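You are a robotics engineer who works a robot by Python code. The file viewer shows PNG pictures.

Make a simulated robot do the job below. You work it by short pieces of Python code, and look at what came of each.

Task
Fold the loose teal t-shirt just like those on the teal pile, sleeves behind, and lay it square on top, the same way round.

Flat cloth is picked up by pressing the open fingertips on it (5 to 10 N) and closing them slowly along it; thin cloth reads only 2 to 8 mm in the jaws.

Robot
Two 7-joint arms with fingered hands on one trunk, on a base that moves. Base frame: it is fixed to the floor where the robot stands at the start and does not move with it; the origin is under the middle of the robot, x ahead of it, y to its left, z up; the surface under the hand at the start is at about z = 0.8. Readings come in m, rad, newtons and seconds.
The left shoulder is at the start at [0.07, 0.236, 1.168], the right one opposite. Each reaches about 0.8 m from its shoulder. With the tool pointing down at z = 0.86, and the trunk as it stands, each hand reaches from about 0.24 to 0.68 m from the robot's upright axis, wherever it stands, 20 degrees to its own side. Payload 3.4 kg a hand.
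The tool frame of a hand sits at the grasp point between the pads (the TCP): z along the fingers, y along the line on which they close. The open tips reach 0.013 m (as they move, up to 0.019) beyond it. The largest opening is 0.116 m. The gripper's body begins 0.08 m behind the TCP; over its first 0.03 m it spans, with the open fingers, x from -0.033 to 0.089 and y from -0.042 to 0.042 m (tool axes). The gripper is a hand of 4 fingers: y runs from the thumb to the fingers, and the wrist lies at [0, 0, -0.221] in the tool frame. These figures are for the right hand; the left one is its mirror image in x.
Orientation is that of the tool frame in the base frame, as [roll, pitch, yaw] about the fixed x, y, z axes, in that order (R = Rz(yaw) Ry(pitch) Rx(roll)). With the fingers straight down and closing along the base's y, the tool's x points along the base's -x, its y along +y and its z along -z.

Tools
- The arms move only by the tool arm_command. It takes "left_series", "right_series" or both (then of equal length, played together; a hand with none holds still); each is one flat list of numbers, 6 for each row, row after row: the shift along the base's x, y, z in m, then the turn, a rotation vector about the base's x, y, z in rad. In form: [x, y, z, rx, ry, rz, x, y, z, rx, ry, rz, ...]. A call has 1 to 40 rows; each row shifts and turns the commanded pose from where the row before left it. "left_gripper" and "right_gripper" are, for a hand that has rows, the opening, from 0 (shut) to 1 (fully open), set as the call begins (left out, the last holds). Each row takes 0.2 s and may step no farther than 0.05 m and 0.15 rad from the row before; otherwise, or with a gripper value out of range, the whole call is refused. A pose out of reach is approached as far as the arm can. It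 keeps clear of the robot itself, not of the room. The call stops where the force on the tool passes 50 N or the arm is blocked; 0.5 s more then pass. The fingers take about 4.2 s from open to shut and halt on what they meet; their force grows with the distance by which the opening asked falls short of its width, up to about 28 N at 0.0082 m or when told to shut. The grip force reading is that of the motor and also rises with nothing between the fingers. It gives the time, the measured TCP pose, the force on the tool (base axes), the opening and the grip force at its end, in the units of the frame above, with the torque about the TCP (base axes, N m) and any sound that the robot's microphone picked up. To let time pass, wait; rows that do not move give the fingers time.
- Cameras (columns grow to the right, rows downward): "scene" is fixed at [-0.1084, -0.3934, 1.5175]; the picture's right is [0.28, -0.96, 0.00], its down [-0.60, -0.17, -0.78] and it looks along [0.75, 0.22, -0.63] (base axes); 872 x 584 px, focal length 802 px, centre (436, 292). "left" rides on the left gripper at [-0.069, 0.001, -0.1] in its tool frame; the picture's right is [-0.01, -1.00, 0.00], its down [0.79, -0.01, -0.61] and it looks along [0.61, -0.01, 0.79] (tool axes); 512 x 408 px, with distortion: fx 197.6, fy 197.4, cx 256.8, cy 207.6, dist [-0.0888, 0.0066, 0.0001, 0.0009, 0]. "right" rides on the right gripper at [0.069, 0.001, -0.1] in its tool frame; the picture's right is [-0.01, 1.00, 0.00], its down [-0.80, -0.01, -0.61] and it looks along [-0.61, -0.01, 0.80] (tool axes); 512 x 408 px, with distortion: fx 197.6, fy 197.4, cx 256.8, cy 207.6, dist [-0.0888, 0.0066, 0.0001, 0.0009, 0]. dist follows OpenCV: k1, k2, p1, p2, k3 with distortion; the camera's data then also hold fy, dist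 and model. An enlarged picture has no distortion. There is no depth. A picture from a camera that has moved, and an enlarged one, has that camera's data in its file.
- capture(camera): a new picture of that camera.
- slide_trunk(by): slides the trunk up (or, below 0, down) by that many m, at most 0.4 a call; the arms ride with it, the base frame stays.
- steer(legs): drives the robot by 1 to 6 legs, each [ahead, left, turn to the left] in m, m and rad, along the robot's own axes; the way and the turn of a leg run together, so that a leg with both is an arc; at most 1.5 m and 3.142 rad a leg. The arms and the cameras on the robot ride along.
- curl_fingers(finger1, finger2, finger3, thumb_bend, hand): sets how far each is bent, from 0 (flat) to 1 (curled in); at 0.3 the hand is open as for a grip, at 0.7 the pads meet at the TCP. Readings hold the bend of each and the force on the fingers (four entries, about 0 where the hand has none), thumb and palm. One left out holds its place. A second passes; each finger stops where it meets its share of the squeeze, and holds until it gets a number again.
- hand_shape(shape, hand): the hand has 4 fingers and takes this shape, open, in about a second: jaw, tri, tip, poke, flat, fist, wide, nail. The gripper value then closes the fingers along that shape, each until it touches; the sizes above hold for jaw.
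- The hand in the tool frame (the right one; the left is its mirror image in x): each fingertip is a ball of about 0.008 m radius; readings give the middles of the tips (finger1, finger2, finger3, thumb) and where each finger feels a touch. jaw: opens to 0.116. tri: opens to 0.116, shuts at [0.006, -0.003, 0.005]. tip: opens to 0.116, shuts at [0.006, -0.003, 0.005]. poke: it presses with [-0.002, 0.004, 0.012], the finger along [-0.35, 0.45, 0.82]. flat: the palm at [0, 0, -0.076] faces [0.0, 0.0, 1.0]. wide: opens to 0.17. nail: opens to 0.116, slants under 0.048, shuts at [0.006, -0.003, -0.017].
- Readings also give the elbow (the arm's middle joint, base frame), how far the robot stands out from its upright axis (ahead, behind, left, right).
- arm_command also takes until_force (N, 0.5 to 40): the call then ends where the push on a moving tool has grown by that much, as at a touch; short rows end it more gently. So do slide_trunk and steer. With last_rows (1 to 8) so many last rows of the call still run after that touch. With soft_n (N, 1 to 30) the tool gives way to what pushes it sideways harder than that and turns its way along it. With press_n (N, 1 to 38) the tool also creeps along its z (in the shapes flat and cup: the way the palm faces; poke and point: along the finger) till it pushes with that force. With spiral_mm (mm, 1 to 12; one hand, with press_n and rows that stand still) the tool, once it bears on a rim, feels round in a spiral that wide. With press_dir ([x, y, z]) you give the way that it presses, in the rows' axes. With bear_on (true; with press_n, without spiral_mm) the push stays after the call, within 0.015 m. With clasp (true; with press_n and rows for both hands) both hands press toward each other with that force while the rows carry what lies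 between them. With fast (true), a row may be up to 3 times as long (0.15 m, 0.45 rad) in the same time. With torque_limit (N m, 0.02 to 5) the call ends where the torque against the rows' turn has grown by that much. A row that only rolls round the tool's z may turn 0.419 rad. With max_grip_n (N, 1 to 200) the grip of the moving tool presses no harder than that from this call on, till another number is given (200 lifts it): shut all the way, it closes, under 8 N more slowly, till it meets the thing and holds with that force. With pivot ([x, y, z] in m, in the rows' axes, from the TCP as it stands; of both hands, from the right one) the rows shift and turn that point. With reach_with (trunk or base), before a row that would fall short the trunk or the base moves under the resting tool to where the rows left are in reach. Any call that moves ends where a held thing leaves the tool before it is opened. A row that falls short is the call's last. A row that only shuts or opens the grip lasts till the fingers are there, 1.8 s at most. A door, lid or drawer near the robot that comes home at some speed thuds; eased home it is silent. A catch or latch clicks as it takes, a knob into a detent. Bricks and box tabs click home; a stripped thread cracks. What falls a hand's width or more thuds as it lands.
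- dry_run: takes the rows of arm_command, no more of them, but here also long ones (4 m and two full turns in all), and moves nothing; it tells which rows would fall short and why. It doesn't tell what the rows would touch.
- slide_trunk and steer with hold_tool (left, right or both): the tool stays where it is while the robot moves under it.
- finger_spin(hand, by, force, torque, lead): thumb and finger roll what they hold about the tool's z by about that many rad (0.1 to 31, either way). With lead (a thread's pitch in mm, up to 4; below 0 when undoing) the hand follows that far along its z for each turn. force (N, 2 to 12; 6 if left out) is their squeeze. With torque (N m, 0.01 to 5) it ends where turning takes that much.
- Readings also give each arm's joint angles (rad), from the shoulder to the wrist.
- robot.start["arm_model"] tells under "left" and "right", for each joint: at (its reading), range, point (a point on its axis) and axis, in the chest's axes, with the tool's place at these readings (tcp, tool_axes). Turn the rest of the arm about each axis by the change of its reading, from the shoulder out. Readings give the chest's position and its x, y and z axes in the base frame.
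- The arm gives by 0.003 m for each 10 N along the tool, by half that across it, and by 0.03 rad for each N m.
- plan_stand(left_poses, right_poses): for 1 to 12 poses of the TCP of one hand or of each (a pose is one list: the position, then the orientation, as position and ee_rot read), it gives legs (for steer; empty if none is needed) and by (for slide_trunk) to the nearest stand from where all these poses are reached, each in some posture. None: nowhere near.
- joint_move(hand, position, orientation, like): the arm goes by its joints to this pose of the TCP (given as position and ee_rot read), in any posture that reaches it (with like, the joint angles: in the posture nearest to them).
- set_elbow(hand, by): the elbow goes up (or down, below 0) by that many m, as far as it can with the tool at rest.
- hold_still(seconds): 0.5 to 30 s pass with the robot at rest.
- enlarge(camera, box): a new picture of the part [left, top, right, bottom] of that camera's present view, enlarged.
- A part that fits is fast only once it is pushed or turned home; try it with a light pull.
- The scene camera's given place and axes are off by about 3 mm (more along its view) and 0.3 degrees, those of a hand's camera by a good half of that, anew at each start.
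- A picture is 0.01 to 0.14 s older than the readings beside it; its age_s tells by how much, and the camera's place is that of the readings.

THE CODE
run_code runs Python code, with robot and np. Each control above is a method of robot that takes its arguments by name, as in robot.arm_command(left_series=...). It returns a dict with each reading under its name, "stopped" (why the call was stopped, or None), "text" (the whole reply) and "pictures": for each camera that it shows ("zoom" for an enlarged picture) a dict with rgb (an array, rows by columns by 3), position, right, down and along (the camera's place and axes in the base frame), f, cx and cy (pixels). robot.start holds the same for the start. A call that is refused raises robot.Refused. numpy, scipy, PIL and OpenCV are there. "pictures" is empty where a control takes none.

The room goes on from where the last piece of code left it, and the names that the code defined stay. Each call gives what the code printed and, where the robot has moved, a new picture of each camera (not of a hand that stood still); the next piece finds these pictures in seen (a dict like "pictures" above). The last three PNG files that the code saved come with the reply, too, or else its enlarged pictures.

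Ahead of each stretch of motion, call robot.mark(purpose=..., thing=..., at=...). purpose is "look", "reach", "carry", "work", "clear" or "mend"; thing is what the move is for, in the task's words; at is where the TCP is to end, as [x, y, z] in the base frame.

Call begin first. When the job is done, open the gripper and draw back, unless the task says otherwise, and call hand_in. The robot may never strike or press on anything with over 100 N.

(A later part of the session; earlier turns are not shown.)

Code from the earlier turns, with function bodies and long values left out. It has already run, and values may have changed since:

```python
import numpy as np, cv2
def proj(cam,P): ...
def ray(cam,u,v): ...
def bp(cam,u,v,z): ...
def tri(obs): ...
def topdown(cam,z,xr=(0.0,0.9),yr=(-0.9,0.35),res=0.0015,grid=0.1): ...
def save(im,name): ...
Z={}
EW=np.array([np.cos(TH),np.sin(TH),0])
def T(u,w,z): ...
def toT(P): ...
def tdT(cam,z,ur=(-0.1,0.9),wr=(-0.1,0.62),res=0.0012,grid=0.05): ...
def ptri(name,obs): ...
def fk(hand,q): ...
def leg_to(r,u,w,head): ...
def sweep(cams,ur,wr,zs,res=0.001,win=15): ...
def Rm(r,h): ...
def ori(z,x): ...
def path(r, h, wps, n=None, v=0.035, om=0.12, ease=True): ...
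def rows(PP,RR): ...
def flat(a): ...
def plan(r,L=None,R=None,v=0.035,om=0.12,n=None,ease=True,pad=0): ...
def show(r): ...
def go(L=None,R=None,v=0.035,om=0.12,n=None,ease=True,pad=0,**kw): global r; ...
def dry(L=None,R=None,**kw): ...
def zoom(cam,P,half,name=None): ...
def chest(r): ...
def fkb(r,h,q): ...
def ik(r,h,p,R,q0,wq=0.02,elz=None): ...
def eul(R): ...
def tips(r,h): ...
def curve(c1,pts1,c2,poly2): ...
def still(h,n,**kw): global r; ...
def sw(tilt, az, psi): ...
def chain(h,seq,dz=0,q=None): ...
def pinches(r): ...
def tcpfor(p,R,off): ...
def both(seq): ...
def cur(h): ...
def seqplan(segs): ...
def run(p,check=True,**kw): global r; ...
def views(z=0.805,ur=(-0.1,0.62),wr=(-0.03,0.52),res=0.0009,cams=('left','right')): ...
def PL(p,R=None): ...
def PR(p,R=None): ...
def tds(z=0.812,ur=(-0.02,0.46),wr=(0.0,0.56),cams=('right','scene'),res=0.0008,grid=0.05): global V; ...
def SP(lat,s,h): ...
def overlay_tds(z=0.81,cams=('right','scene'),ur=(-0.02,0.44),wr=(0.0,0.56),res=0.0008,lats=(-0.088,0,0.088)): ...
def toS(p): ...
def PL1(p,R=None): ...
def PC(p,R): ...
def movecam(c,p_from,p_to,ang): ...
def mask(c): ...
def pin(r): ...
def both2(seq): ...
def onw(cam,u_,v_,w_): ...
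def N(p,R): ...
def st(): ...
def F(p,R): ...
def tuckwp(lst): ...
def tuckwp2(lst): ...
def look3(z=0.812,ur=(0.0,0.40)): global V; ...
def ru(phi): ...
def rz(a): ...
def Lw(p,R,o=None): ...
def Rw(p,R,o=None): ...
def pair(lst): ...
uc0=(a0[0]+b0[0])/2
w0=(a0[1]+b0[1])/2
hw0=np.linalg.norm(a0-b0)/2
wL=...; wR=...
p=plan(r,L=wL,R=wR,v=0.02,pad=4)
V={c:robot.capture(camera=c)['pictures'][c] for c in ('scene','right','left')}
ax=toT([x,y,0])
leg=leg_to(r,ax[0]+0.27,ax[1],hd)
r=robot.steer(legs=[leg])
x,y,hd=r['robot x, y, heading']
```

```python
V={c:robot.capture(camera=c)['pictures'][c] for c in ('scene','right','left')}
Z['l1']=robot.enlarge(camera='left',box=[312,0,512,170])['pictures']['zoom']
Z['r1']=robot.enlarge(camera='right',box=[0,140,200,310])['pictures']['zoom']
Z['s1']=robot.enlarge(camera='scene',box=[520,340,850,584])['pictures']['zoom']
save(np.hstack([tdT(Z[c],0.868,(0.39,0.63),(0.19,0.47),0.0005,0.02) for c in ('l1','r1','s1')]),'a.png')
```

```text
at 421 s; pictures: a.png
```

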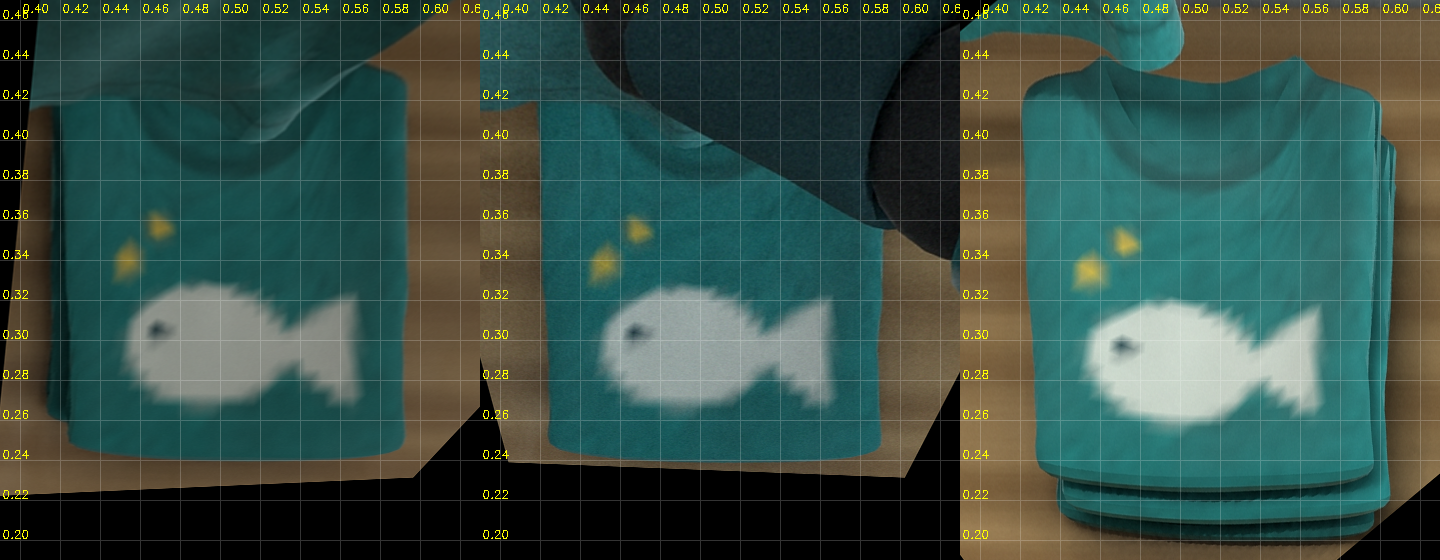

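```python
def px(c,u_,w_,z_=0.868): return tuple(proj(Z[c],T(u_,w_,z_)))
ptri('eye',[(Z['l1'],*px('l1',0.468,0.305)),(Z['r1'],*px('r1',0.468,0.3037)),(Z['s1'],*px('s1',0.471,0.2972))])
wL,wR=pair([(0.49,0.462,1.108,0,46,hw0+0.001),(0.509,0.478,1.085,0,46,hw0+0.001),(0.509,0.478,1.052,0,45,hw0+0.001)])
chain('left',wL); chain('right',wR)
robot.mark(purpose="carry",thing="folded teal t-shirt onto the teal pile",at=[float(v) for v in T(0.45,0.24,0.91)])
p=plan(r,L=wL,R=wR,v=0.016,pad=3)
if run(p):
    st()
    Z['s1']=robot.enlarge(camera='scene',box=[560,230,872,480])['pictures']['zoom']
```

```text
eye base [ 0.4777 -0.43    0.8612] table [0.4689 0.3038 0.8612] [array([1.8, 1.4]), array([1.1, 1.8]), array([ 1. , -1.2])]
left 0 [0.4317 0.4511 1.118 ] [ 1.65  0.46 -1.16  1.14 -1.61  1.04 -2.74] 0.0 0.0 [0.1537 0.0868 1.1197]
left 0 [0.4507 0.4671 1.095 ] [ 1.63  0.38 -1.18  1.05 -1.62  0.99 -2.77] 0.0 0.0 [0.1739 0.0942 1.1129]
left 0 [0.4507 0.4673 1.0622] [ 1.57  0.4  -1.2   1.09 -1.63  0.95 -2.76] 0.0 0.0 [0.1686 0.0936 1.0976]
right 0 [0.5482 0.4524 1.1178] [ 1.67  0.46 -1.19  1.12 -1.56  1.03 -2.77] 0.0 0.0 [0.8212 0.0827 1.1237]
right 0 [0.5672 0.4684 1.0948] [ 1.62  0.47 -1.18  1.06 -1.54  1.   -2.86] 0.0 0.0 [0.8226 0.0835 1.1125]
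right 0 [0.5672 0.4686 1.062 ] [ 1.56  0.49 -1.19  1.1  -1.55  0.96 -2.86] 0.0 0.0 [0.8276 0.0824 1.0977]
rows 15
t 424.9 stopped None
left [0.4506 0.4671 1.063 ] x [-0.82  0.41 -0.4 ] z [ 0.57  0.58 -0.58] F [2.7, 1.9, 0.3] w 0.0 gf 28.0 ff [0.0, 0.0, 0.0, 0.0, 0.1, 0.1] 
   q [1.567, 0.415, -1.189, 1.11, -1.639, 0.96, -2.756] elbow [0.1671 0.0908 1.098 ]
right [0.5675 0.468  1.0617] x [-0.82 -0.41  0.4 ] z [-0.57  0.58 -0.58] F [-6.9, -1.5, 3.2] w 0.0 gf 28.0 ff [0.1, 0.0, 0.0, 0.1, 0.0, 0.1] 
   q [1.567, 0.497, -1.199, 1.124, -1.555, 0.96, -2.843] elbow [0.8324 0.0804 1.098 ]
["left joints allow a turn about the tool's z of: [0.175, -5.76]", "right joints allow a turn about the tool's z of: [5.76, 0.0]"]
[[0.4694 0.4669 1.0718]
 [0.4378 0.4839 1.0593]
 [0.4374 0.4719 1.0469]
 [0.4679 0.4606 1.0662]] 
 [[0.548  0.4688 1.0706]
 [0.5808 0.4836 1.0578]
 [0.5808 0.4713 1.0459]
 [0.5496 0.461  1.0656]]
dF [-0.1  0.6 -0.7] [-1.1  1.4 -0.8]
at 425 s; pictures: scene, right, left, 625_zoom.png
```

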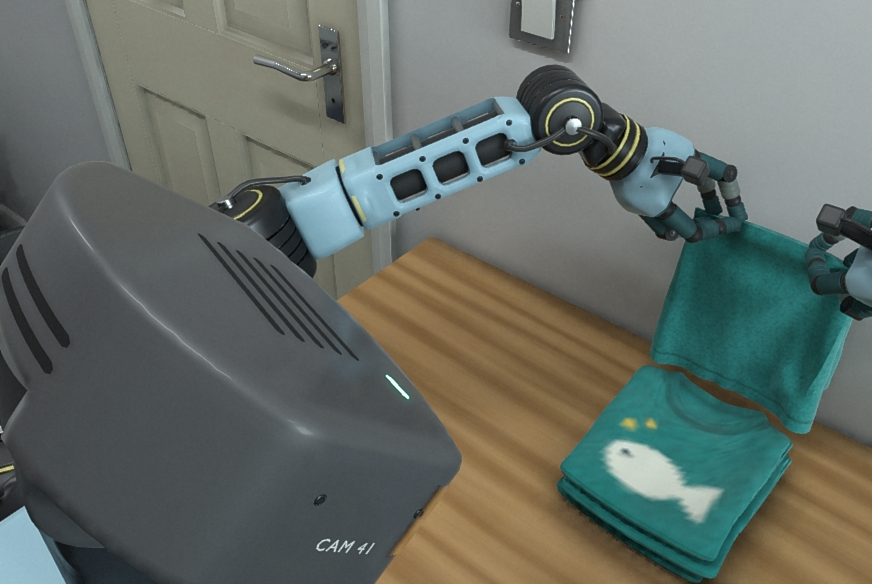

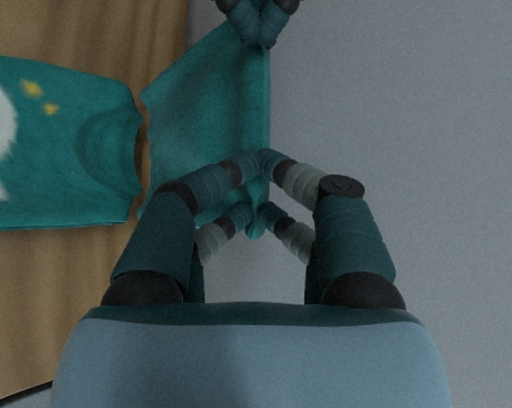

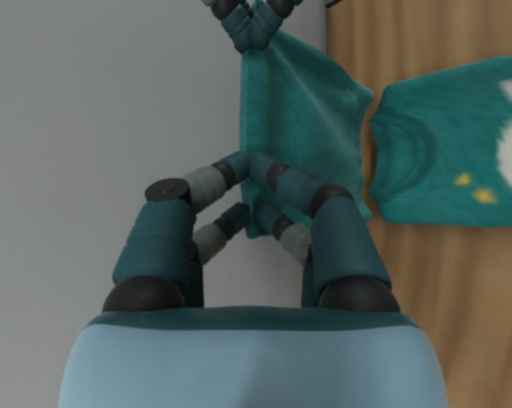

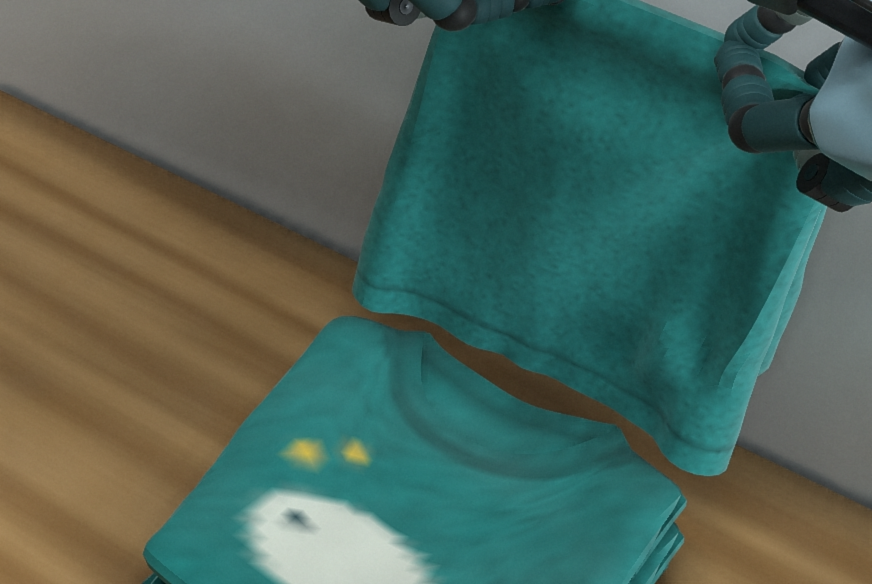

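```python
h_=hw0+0.001
wL,wR=pair([(0.509,0.452,1.038,0,45,h_),(0.509,0.41,1.025,0,45,h_),(0.509,0.35,0.978,0,44,h_),(0.509,0.297,0.928,0,40,h_),(0.509,0.264,0.90,0,35,h_)])
chain('left',wL); chain('right',wR)
p=plan(r,L=wL,R=wR,v=0.016,pad=2)
def lookp(z=0.885):
    global V
    V={c:robot.capture(camera=c)['pictures'][c] for c in ('scene','right','left')}
    save(np.hstack([tdT(V[c],z,(0.39,0.63),(0.18,0.52),0.0005,0.02) for c in ('left','right','scene')]),'a.png')
if run(p):
    st(); lookp()
    Z['s1']=robot.enlarge(camera='scene',box=[540,300,872,560])['pictures']['zoom']; save(Z['s1']['rgb'],'b.png')
```

```text
left 0 [0.4507 0.4413 1.0482] [ 1.53  0.5  -1.21  1.29 -1.69  0.93 -2.64] 0.0 0.0 [0.1431 0.0846 1.0864]
left 0 [0.4507 0.3993 1.0352] [ 1.49  0.63 -1.23  1.55 -1.78  0.92 -2.47] 0.0 0.0 [0.1123 0.0689 1.0775]
left 0 [0.4507 0.3395 0.9884] [ 1.38  0.78 -1.26  1.87 -1.93  0.88 -2.26] 0.0 0.0 [0.0784 0.0436 1.0568]
left 0 [0.4507 0.2872 0.9391] [ 1.29  0.87 -1.29  2.06 -2.04  0.87 -2.11] 0.0 0.0 [0.0594 0.0234 1.0404]
left 0 [0.4507 0.2552 0.9119] [ 1.25  0.91 -1.31  2.14 -2.04  0.89 -2.05] 0.0 0.0 [0.0525 0.0144 1.034 ]
right 0 [0.5672 0.4426 1.048 ] [ 1.53  0.59 -1.22  1.3  -1.59  0.93 -2.74] 0.0 0.0 [0.8543 0.0704 1.0881]
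right 0 [0.5672 0.4006 1.035 ] [ 1.49  0.73 -1.23  1.56 -1.67  0.9  -2.59] 0.0 0.0 [0.8858 0.0502 1.0803]
right 0 [0.5672 0.3407 0.9881] [ 1.39  0.9  -1.26  1.88 -1.81  0.83 -2.39] 0.0 0.0 [0.9205 0.0182 1.0631]
right 0 [0.5672 0.2885 0.9388] [ 1.3   1.01 -1.31  2.07 -1.91  0.8  -2.25] 0.0 0.0 [ 0.9398 -0.0067  1.051 ]
right 0 [0.5672 0.2564 0.9115] [ 1.26  1.05 -1.33  2.15 -1.91  0.81 -2.2 ] 0.0 0.0 [ 0.9469 -0.0176  1.0468]
rows 22
t 429.6 stopped None
left [0.4506 0.254  0.9122] x [-0.82  0.33 -0.47] z [ 0.57  0.48 -0.67] F [3.1, 1.7, 0.7] w 0.0 gf 28.1 ff [0.0, 0.0, 0.0, 0.1, 0.0, 0.0] 
   q [1.25, 0.925, -1.323, 2.152, -2.051, 0.874, -2.032] elbow [0.0516 0.0106 1.037 ]
right [0.5668 0.256  0.9121] x [-0.82 -0.33  0.47] z [-0.57  0.47 -0.67] F [-6.4, -2.1, 2.7] w 0.0 gf 28.0 ff [0.0, 0.0, 0.1, 0.1, 0.0, 0.0] 
   q [1.286, 1.049, -1.354, 2.155, -1.909, 0.808, -2.18] elbow [ 0.9479 -0.0186  1.05  ]
["left joints allow a turn about the tool's z of: [1.047, -5.76]", "right joints allow a turn about the tool's z of: [5.934, -0.873]"]
[[0.4698 0.2561 0.9213]
 [0.4376 0.2699 0.9056]
 [0.4374 0.2559 0.8954]
 [0.4679 0.2483 0.9166]] 
 [[0.5474 0.2585 0.9208]
 [0.5802 0.2707 0.9054]
 [0.5801 0.2564 0.8959]
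 [0.5489 0.2499 0.9172]]
dF [ 0.3  0.4 -0.3] [-0.6  0.8 -1.3]
at 430 s; pictures: scene, right, left, a.png, b.png
```

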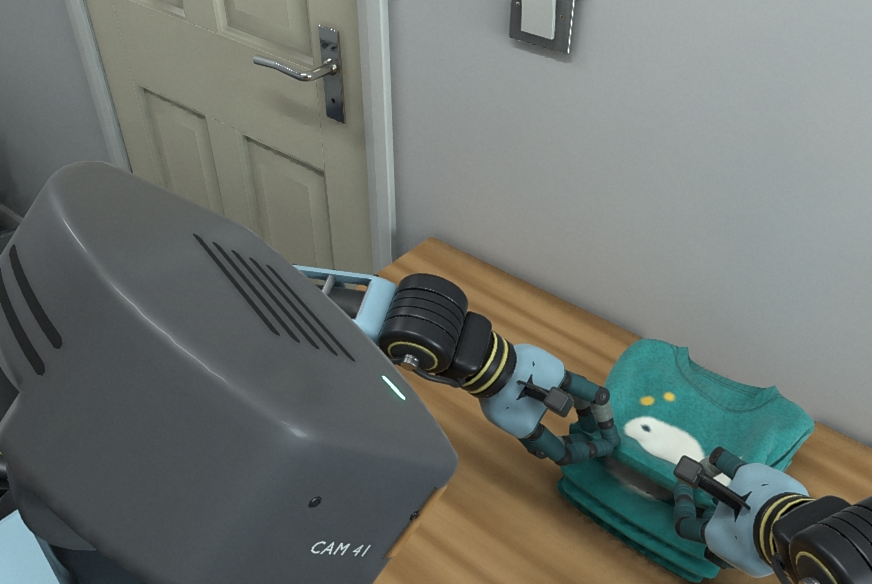

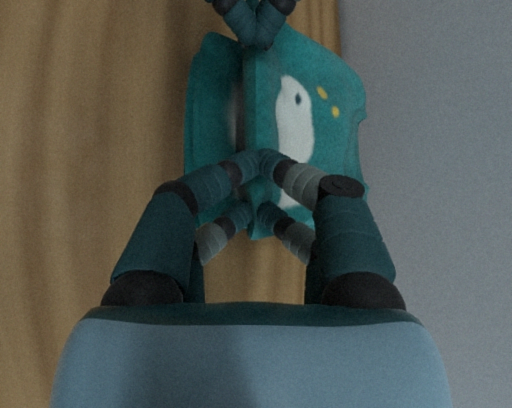

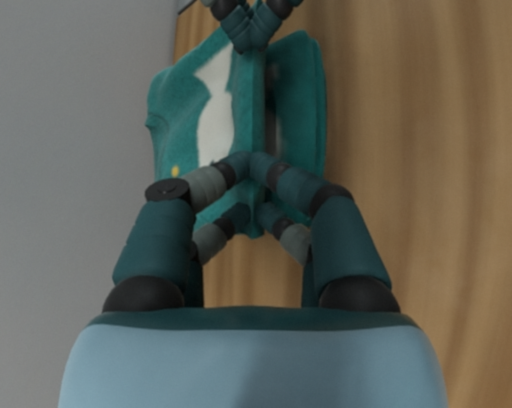

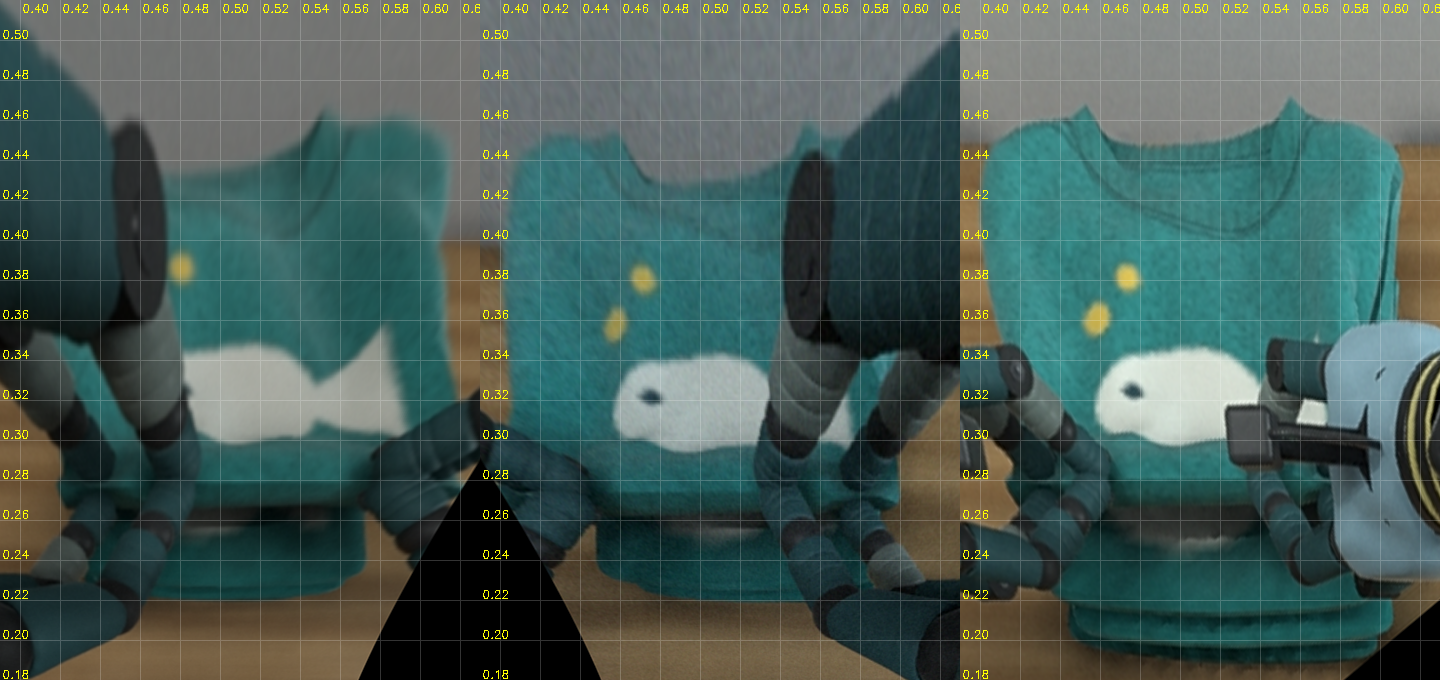

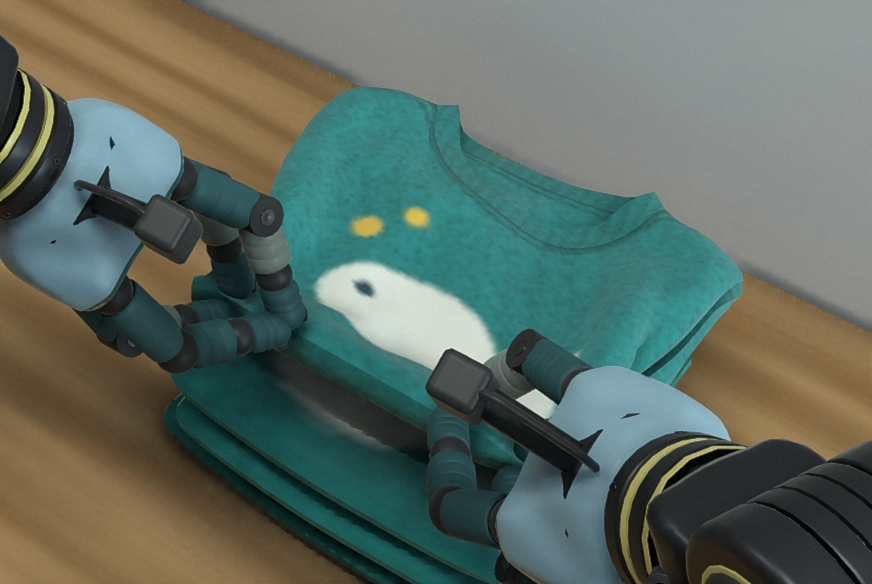

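```python
def br(z,g=1.4): return np.clip(z['rgb'].astype(float)*g,0,255).astype(np.uint8)
Z['s2']=robot.enlarge(camera='scene',box=[710,380,860,480])['pictures']['zoom']
Z['s3']=robot.enlarge(camera='scene',box=[570,325,720,425])['pictures']['zoom']
Z['l1']=robot.enlarge(camera='left',box=[130,10,280,130])['pictures']['zoom']
Z['r1']=robot.enlarge(camera='right',box=[240,10,390,130])['pictures']['zoom']
save(br(Z['s2']),'a.png'); save(br(Z['s3']),'b.png'); save(np.hstack([br(Z['l1'],1.6),br(Z['r1'],1.6)]),'c.png')
```

```text
at 430 s; pictures: a.png, b.png, c.png
```

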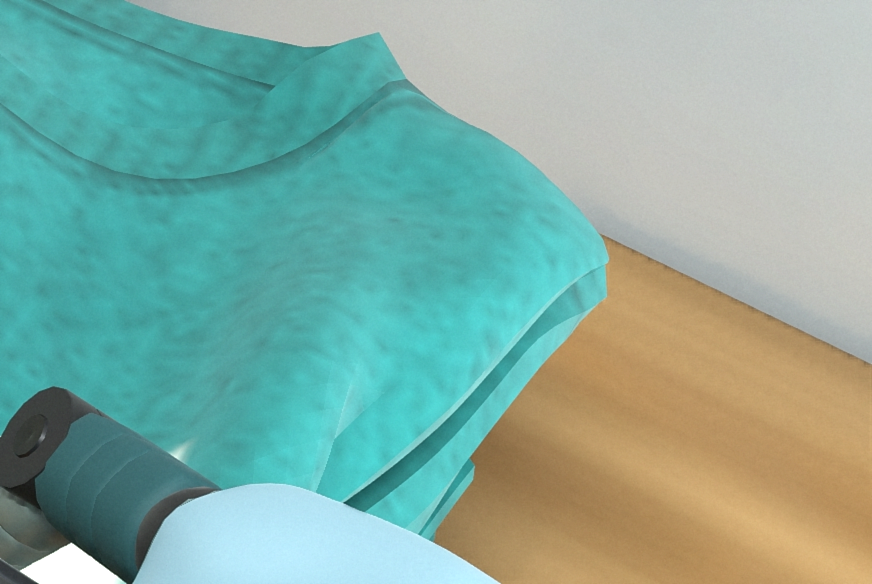

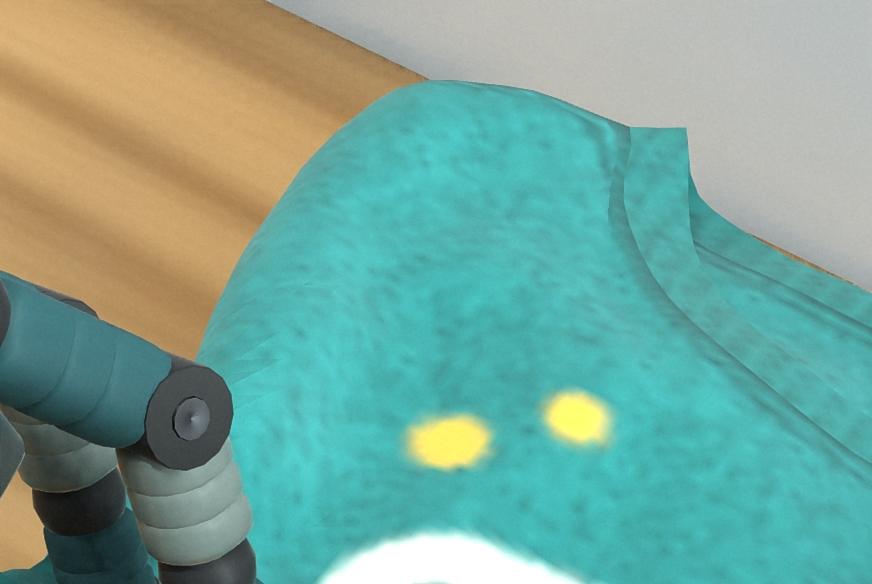

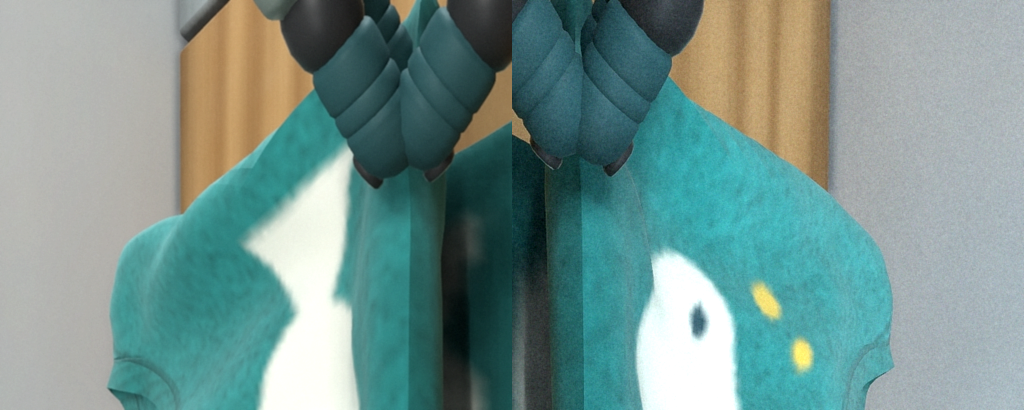

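```python
ptri('collarR',[(Z['s2'],379,34),(Z['l1'],107,387)])
ptri('collarL',[(Z['s3'],686,128),(Z['r1'],380,368)])
ptri('bub1',[(Z['s3'],447,441),(Z['r1'],254,301)])
ptri('bub2',[(Z['s3'],577,418),(Z['r1'],290,354)])
ptri('tail',[(Z['s2'],192,439),(Z['l1'],245,243)])
for nm,c,p_ in [('shR','s2',(608,262)),('hemR','s2',(606,298)),('hemR mid','s2',(470,460)),('shR mid','s2',(400,468)),('Ledge','s3',(250,238)),('Ledge2','s3',(330,135)),('Ledge r','r1',(300,183)),('Ledge r2','r1',(355,232)),('Redge l','l1',(135,235)),('Redge l2','l1',(215,183))]:
    print(nm,[toT(bp(Z[c],*p_,zz)) for zz in (0.865,0.875,0.885,0.895)])
```

```text
collarR base [ 0.6011 -0.5785  0.8797] table [0.5554 0.4765 0.8797] [array([0.8, 3.3]), array([-1.1,  0.6])]
collarL base [ 0.6494 -0.4834  0.8718] table [0.4488 0.4825 0.8718] [array([-2., -0.]), array([0.4, 0.7])]
bub1 base [ 0.5321 -0.4425  0.8856] table [0.4585 0.3586 0.8856] [array([-4. ,  2.4]), array([2.1, 1.2])]
bub2 base [ 0.5415 -0.4647  0.8891] table [0.4751 0.3761 0.8891] [array([-4.6,  1.2]), array([1.6, 1.7])]
tail base [ 0.4731 -0.5397  0.895 ] table [0.5712 0.3437 0.895 ] [array([-1.3,  6.3]), array([-3.2,  0.3])]
shR [array([0.6078, 0.4635, 0.865 ]), array([0.6088, 0.4526, 0.875 ]), array([0.6097, 0.4417, 0.885 ]), array([0.6107, 0.4308, 0.895 ])]
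hemR [array([0.6107, 0.4544, 0.865 ]), array([0.6116, 0.4437, 0.875 ]), array([0.6125, 0.4329, 0.885 ]), array([0.6134, 0.4222, 0.895 ])]
hemR mid [array([0.6058, 0.401 , 0.865 ]), array([0.6068, 0.391 , 0.875 ]), array([0.6078, 0.3811, 0.885 ]), array([0.6088, 0.3712, 0.895 ])]
shR mid [array([0.597 , 0.3912, 0.865 ]), array([0.5981, 0.3814, 0.875 ]), array([0.5992, 0.3716, 0.885 ]), array([0.6004, 0.3618, 0.895 ])]
Ledge [array([0.3945, 0.4041, 0.865 ]), array([0.3988, 0.3941, 0.875 ]), array([0.403 , 0.3842, 0.885 ]), array([0.4072, 0.3742, 0.895 ])]
Ledge2 [array([0.3916, 0.4414, 0.865 ]), array([0.3959, 0.4308, 0.875 ]), array([0.4002, 0.4203, 0.885 ]), array([0.4045, 0.4097, 0.895 ])]
Ledge r [array([0.3769, 0.4183, 0.865 ]), array([0.3899, 0.4026, 0.875 ]), array([0.4029, 0.3869, 0.885 ]), array([0.4159, 0.3712, 0.895 ])]
Ledge r2 [array([0.3803, 0.4677, 0.865 ]), array([0.3931, 0.4486, 0.875 ]), array([0.4059, 0.4295, 0.885 ]), array([0.4187, 0.4105, 0.895 ])]
Redge l [array([0.6397, 0.4754, 0.865 ]), array([0.6267, 0.4556, 0.875 ]), array([0.6138, 0.4357, 0.885 ]), array([0.6008, 0.4159, 0.895 ])]
Redge l2 [array([0.6362, 0.4042, 0.865 ]), array([0.6235, 0.3892, 0.875 ]), array([0.6108, 0.3743, 0.885 ]), array([0.5981, 0.3593, 0.895 ])]
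at 430 s; pictures: none, as the robot has not moved
```

```python
wL,wR=pair([(0.510,0.251,0.892,0,33,h_),(0.511,0.243,0.887,0,30,h_)])
robot.mark(purpose="carry",thing="folded teal t-shirt onto the teal pile",at=[float(v) for v in T(*wL[-1][0])])
p=plan(r,L=wL,R=wR,v=0.007,om=0.04,pad=1)
if run(p):
    st(); lookp()
    Z['s1']=robot.enlarge(camera='scene',box=[540,300,872,560])['pictures']['zoom']; save(Z['s1']['rgb'],'b.png')
```

```text
rows 6
t 431.4 stopped None
left [0.4529 0.2351 0.8995] x [-0.82  0.29 -0.5 ] z [ 0.58  0.41 -0.71] F [2.7, 1.4, 1.2] w 0.0 gf 28.1 ff [0.0, 0.0, 0.0, 0.0, 0.1, 0.0] 
   q [1.243, 0.923, -1.328, 2.162, -1.977, 0.908, -2.03] elbow [0.052  0.0097 1.036 ]
right [0.5686 0.2362 0.8995] x [-0.82 -0.29  0.5 ] z [-0.58  0.41 -0.71] F [-6.8, -1.9, 2.0] w 0.0 gf 28.0 ff [0.0, 0.0, 0.0, 0.0, 0.0, 0.1] 
   q [1.271, 1.072, -1.358, 2.183, -1.854, 0.833, -2.169] elbow [ 0.9512 -0.0236  1.049 ]
["left joints allow a turn about the tool's z of: [1.047, -5.76]", "right joints allow a turn about the tool's z of: [5.236, -0.873]"]
[[0.4722 0.2378 0.9084]
 [0.4401 0.2503 0.8915]
 [0.4397 0.2354 0.8827]
 [0.4702 0.2296 0.9043]] 
 [[0.5492 0.2394 0.908 ]
 [0.582  0.2502 0.8916]
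 [0.5819 0.2352 0.8833]
 [0.5508 0.2306 0.9051]]
dF [-0.1  0.1  0.2] [-1.  1. -2.]
at 431 s; pictures: scene, right, left, a.png, b.png
```

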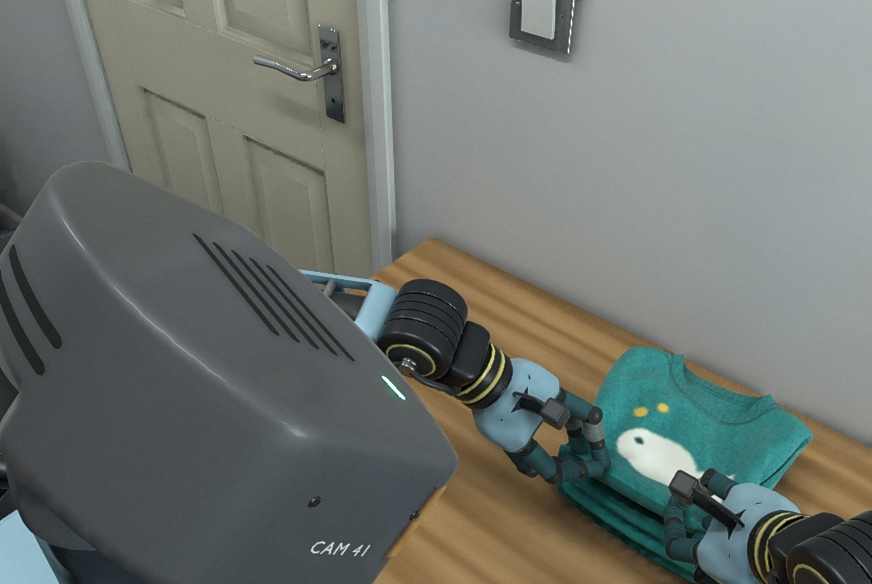

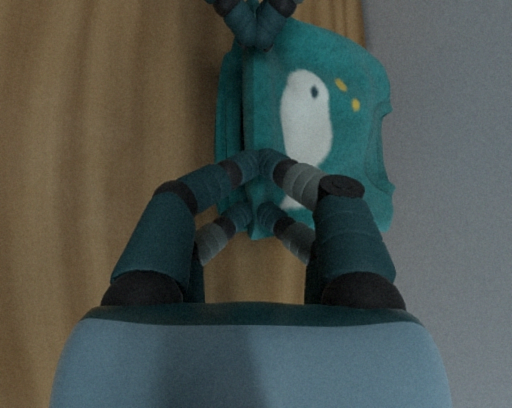

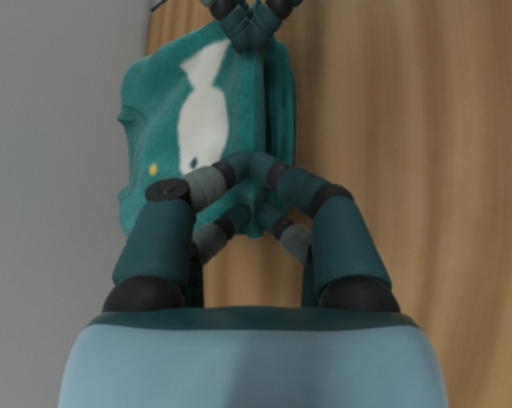

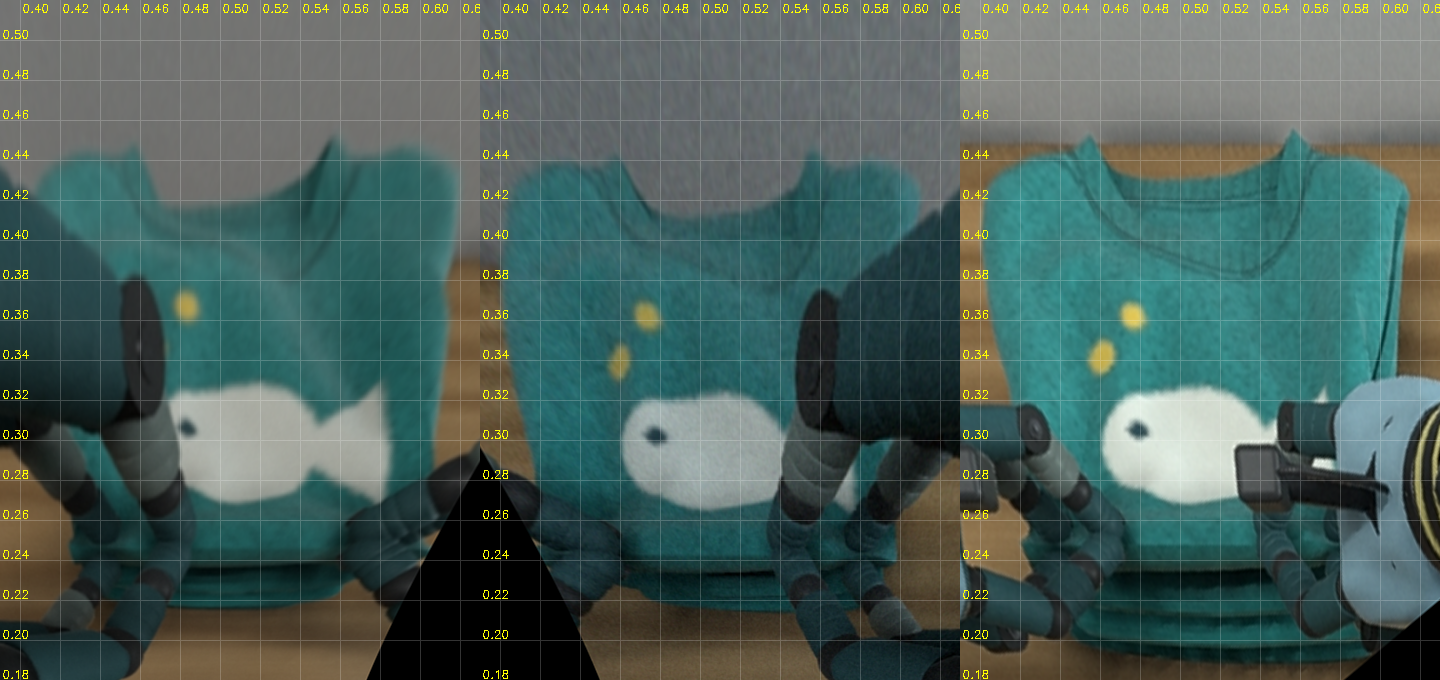

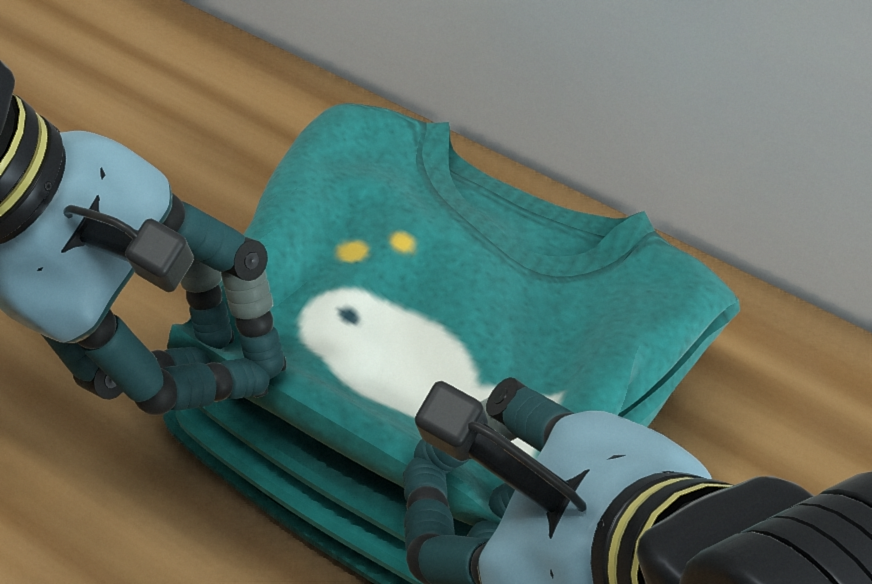

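```python
robot.mark(purpose="clear",thing="folded teal t-shirt",at=[float(x) for x in r['left_position']])
still(['left','right'],6,left_gripper=0.42,right_gripper=0.42); st(); lookp()
Z['s1']=robot.enlarge(camera='scene',box=[540,300,872,560])['pictures']['zoom']; save(Z['s1']['rgb'],'b.png')
```

```text
t 433.6 stopped None
left [0.4529 0.2348 0.8994] x [-0.82  0.29 -0.5 ] z [ 0.58  0.41 -0.71] F [2.7, 1.9, 1.0] w 0.0484 gf 0.1 ff [0.0, 0.0, 0.0, 0.0, 0.0, 0.1] 
   q [1.243, 0.923, -1.328, 2.162, -1.976, 0.908, -2.028] elbow [0.052  0.0097 1.035 ]
right [0.5687 0.2361 0.8995] x [-0.82 -0.29  0.5 ] z [-0.58  0.41 -0.71] F [-6.4, -2.1, 1.2] w 0.0484 gf 0.0 ff [0.1, 0.1, 0.0, 0.0, 0.0, 0.0] 
   q [1.271, 1.072, -1.358, 2.183, -1.852, 0.833, -2.169] elbow [ 0.9512 -0.0236  1.049 ]
["left joints allow a turn about the tool's z of: [1.047, -5.76]", "right joints allow a turn about the tool's z of: [5.236, -0.873]"]
[[0.4717 0.2589 0.921 ]
 [0.4393 0.2706 0.9039]
 [0.44   0.2138 0.8706]
 [0.4711 0.2042 0.8886]] 
 [[0.5505 0.2601 0.922 ]
 [0.5818 0.2714 0.9039]
 [0.5809 0.2154 0.8704]
 [0.5504 0.2062 0.8893]]
dF [-0.1  0.6  0. ] [-0.6  0.8 -2.8]
at 434 s; pictures: scene, right, left, a.png, b.png
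```

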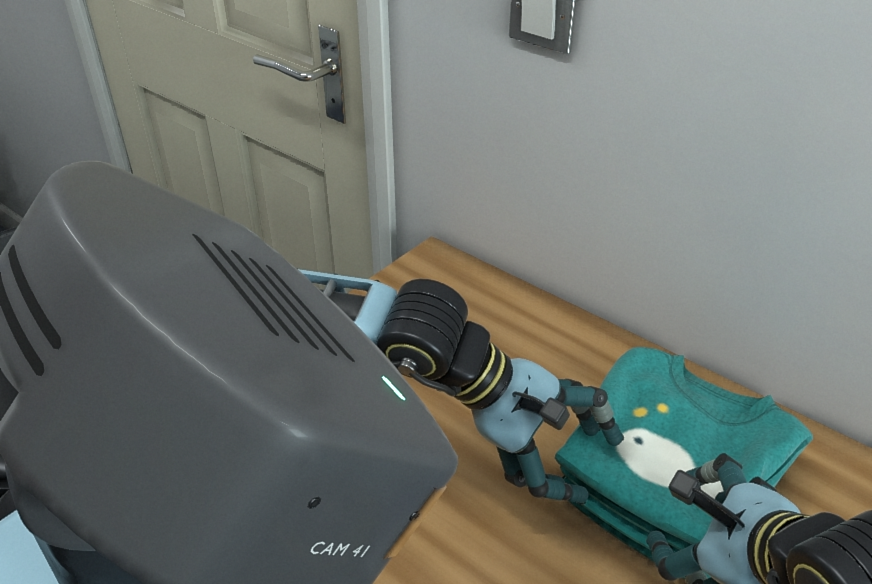

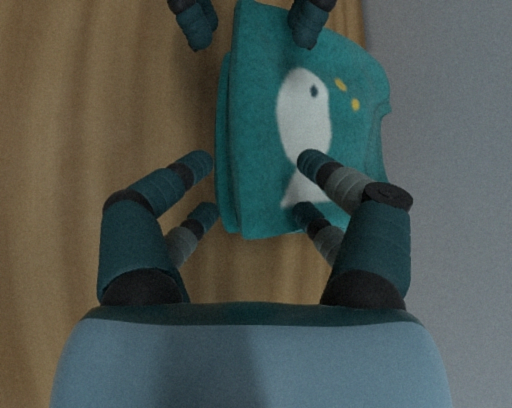

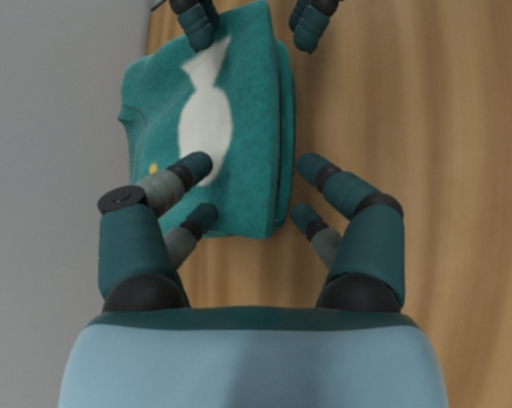

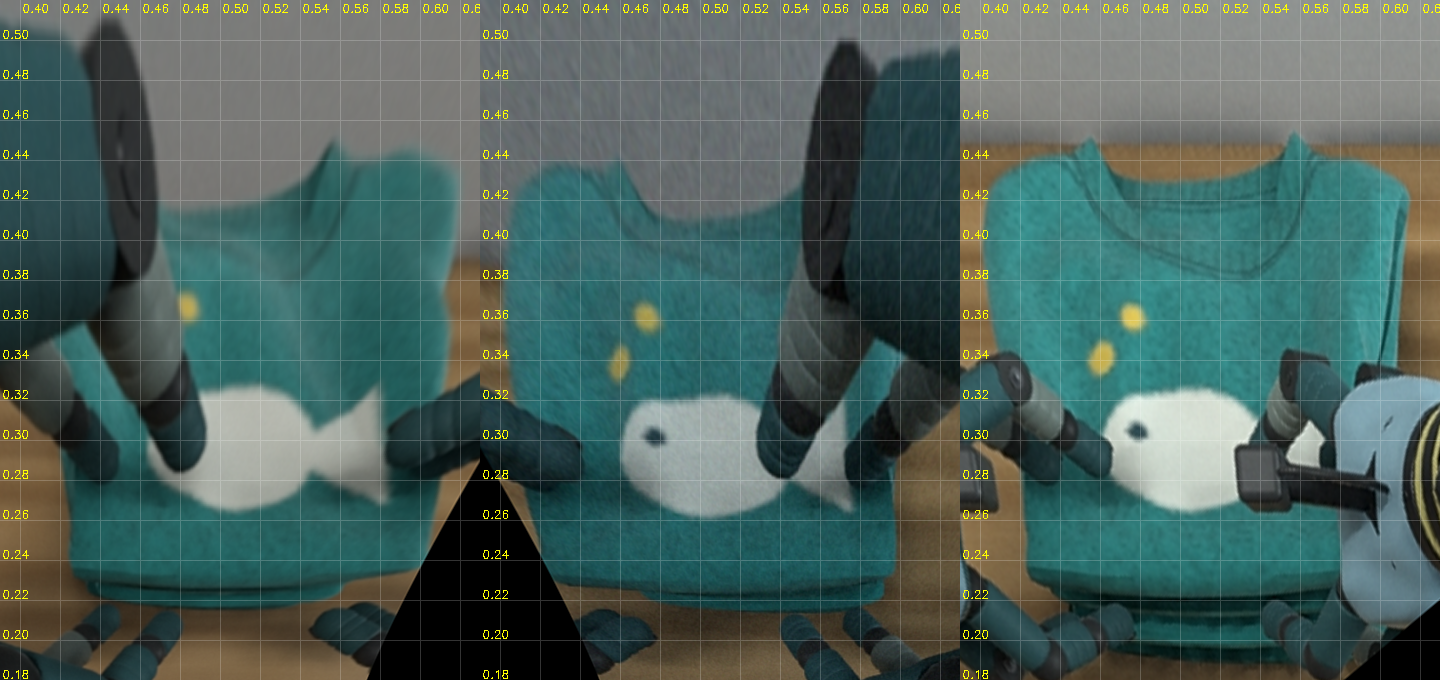

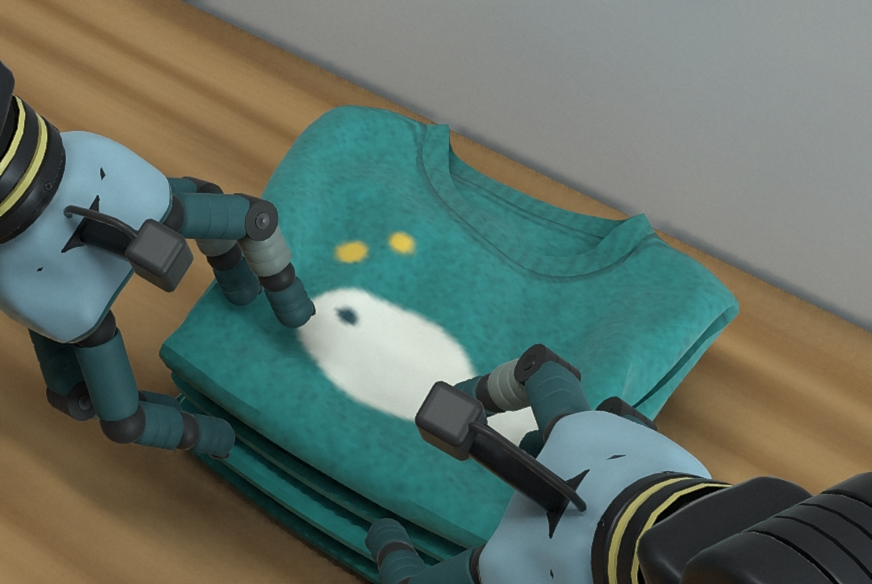

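```python
cl,cr=cur('left'),cur('right')
RLv,RRv=sw(60,20,200),sw(60,160,160)
wL=[(cl+[-0.012,-0.012,0.03],None),((0.385,0.25,0.965),sw(52,28,192)),((0.335,0.31,0.95),RLv)]
wR=[(cr+[0.012,-0.012,0.03],None),((0.635,0.25,0.965),sw(52,152,168)),((0.685,0.31,0.95),RRv)]
chain('left',wL[-1:]); chain('right',wR[-1:])
robot.mark(purpose="clear",thing="folded teal t-shirt",at=[float(x) for x in T(*wL[-1][0])])
p=plan(r,L=wL,R=wR,v=0.025,pad=1)
if run(p):
    lookp()
    Z['l1']=zoom('left',(0.45,0.35,0.86),120); Z['r1']=zoom('right',(0.57,0.35,0.86),120)
    save(np.hstack([br(Z['l1'],1.5),br(Z['r1'],1.5)]),'b.png')
    Z['s1']=robot.enlarge(camera='scene',box=[540,310,872,584])['pictures']['zoom']; save(Z['s1']['rgb'],'c.png')
```

```text
left 0 (0.335, 0.31, 0.95) [ 0.99  1.05 -0.91  1.69 -1.1   0.96 -2.44] 0.0 0.0 [ 0.0259 -0.0284  1.0176]
right 0 (0.685, 0.31, 0.95) [ 1.05  1.12 -1.    1.61 -0.94  1.   -2.6 ] 0.0 0.0 [ 0.9595 -0.0443  1.0342]
rows 12
t 437.2 stopped None
left [0.3351 0.3116 0.9495] x [-0.47 -0.17 -0.87] z [ 0.81  0.3  -0.5 ] F [1.2, 1.2, 1.2] w 0.0484 gf 0.1 ff [0.1, 0.0, 0.0, 0.1, 0.0, 0.1] 
   q [1.122, 1.094, -1.089, 1.695, -0.997, 0.897, -2.492] elbow [ 0.0213 -0.0299  1.036 ]
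right [0.6853 0.3117 0.9494] x [-0.47  0.18  0.86] z [-0.81  0.29 -0.5 ] F [-7.5, -2.7, 3.0] w 0.0484 gf 0.0 ff [0.0, 0.1, 0.0, 0.0, 0.1, 0.1] 
   q [1.152, 1.147, -1.121, 1.618, -0.885, 0.97, -2.616] elbow [ 0.9636 -0.0444  1.045 ]
["left joints allow a turn about the tool's z of: [0.524, -6.109]", "right joints allow a turn about the tool's z of: [6.109, -0.349]"]
at 437 s; pictures: scene, right, left, a.png, b.png, c.png
```

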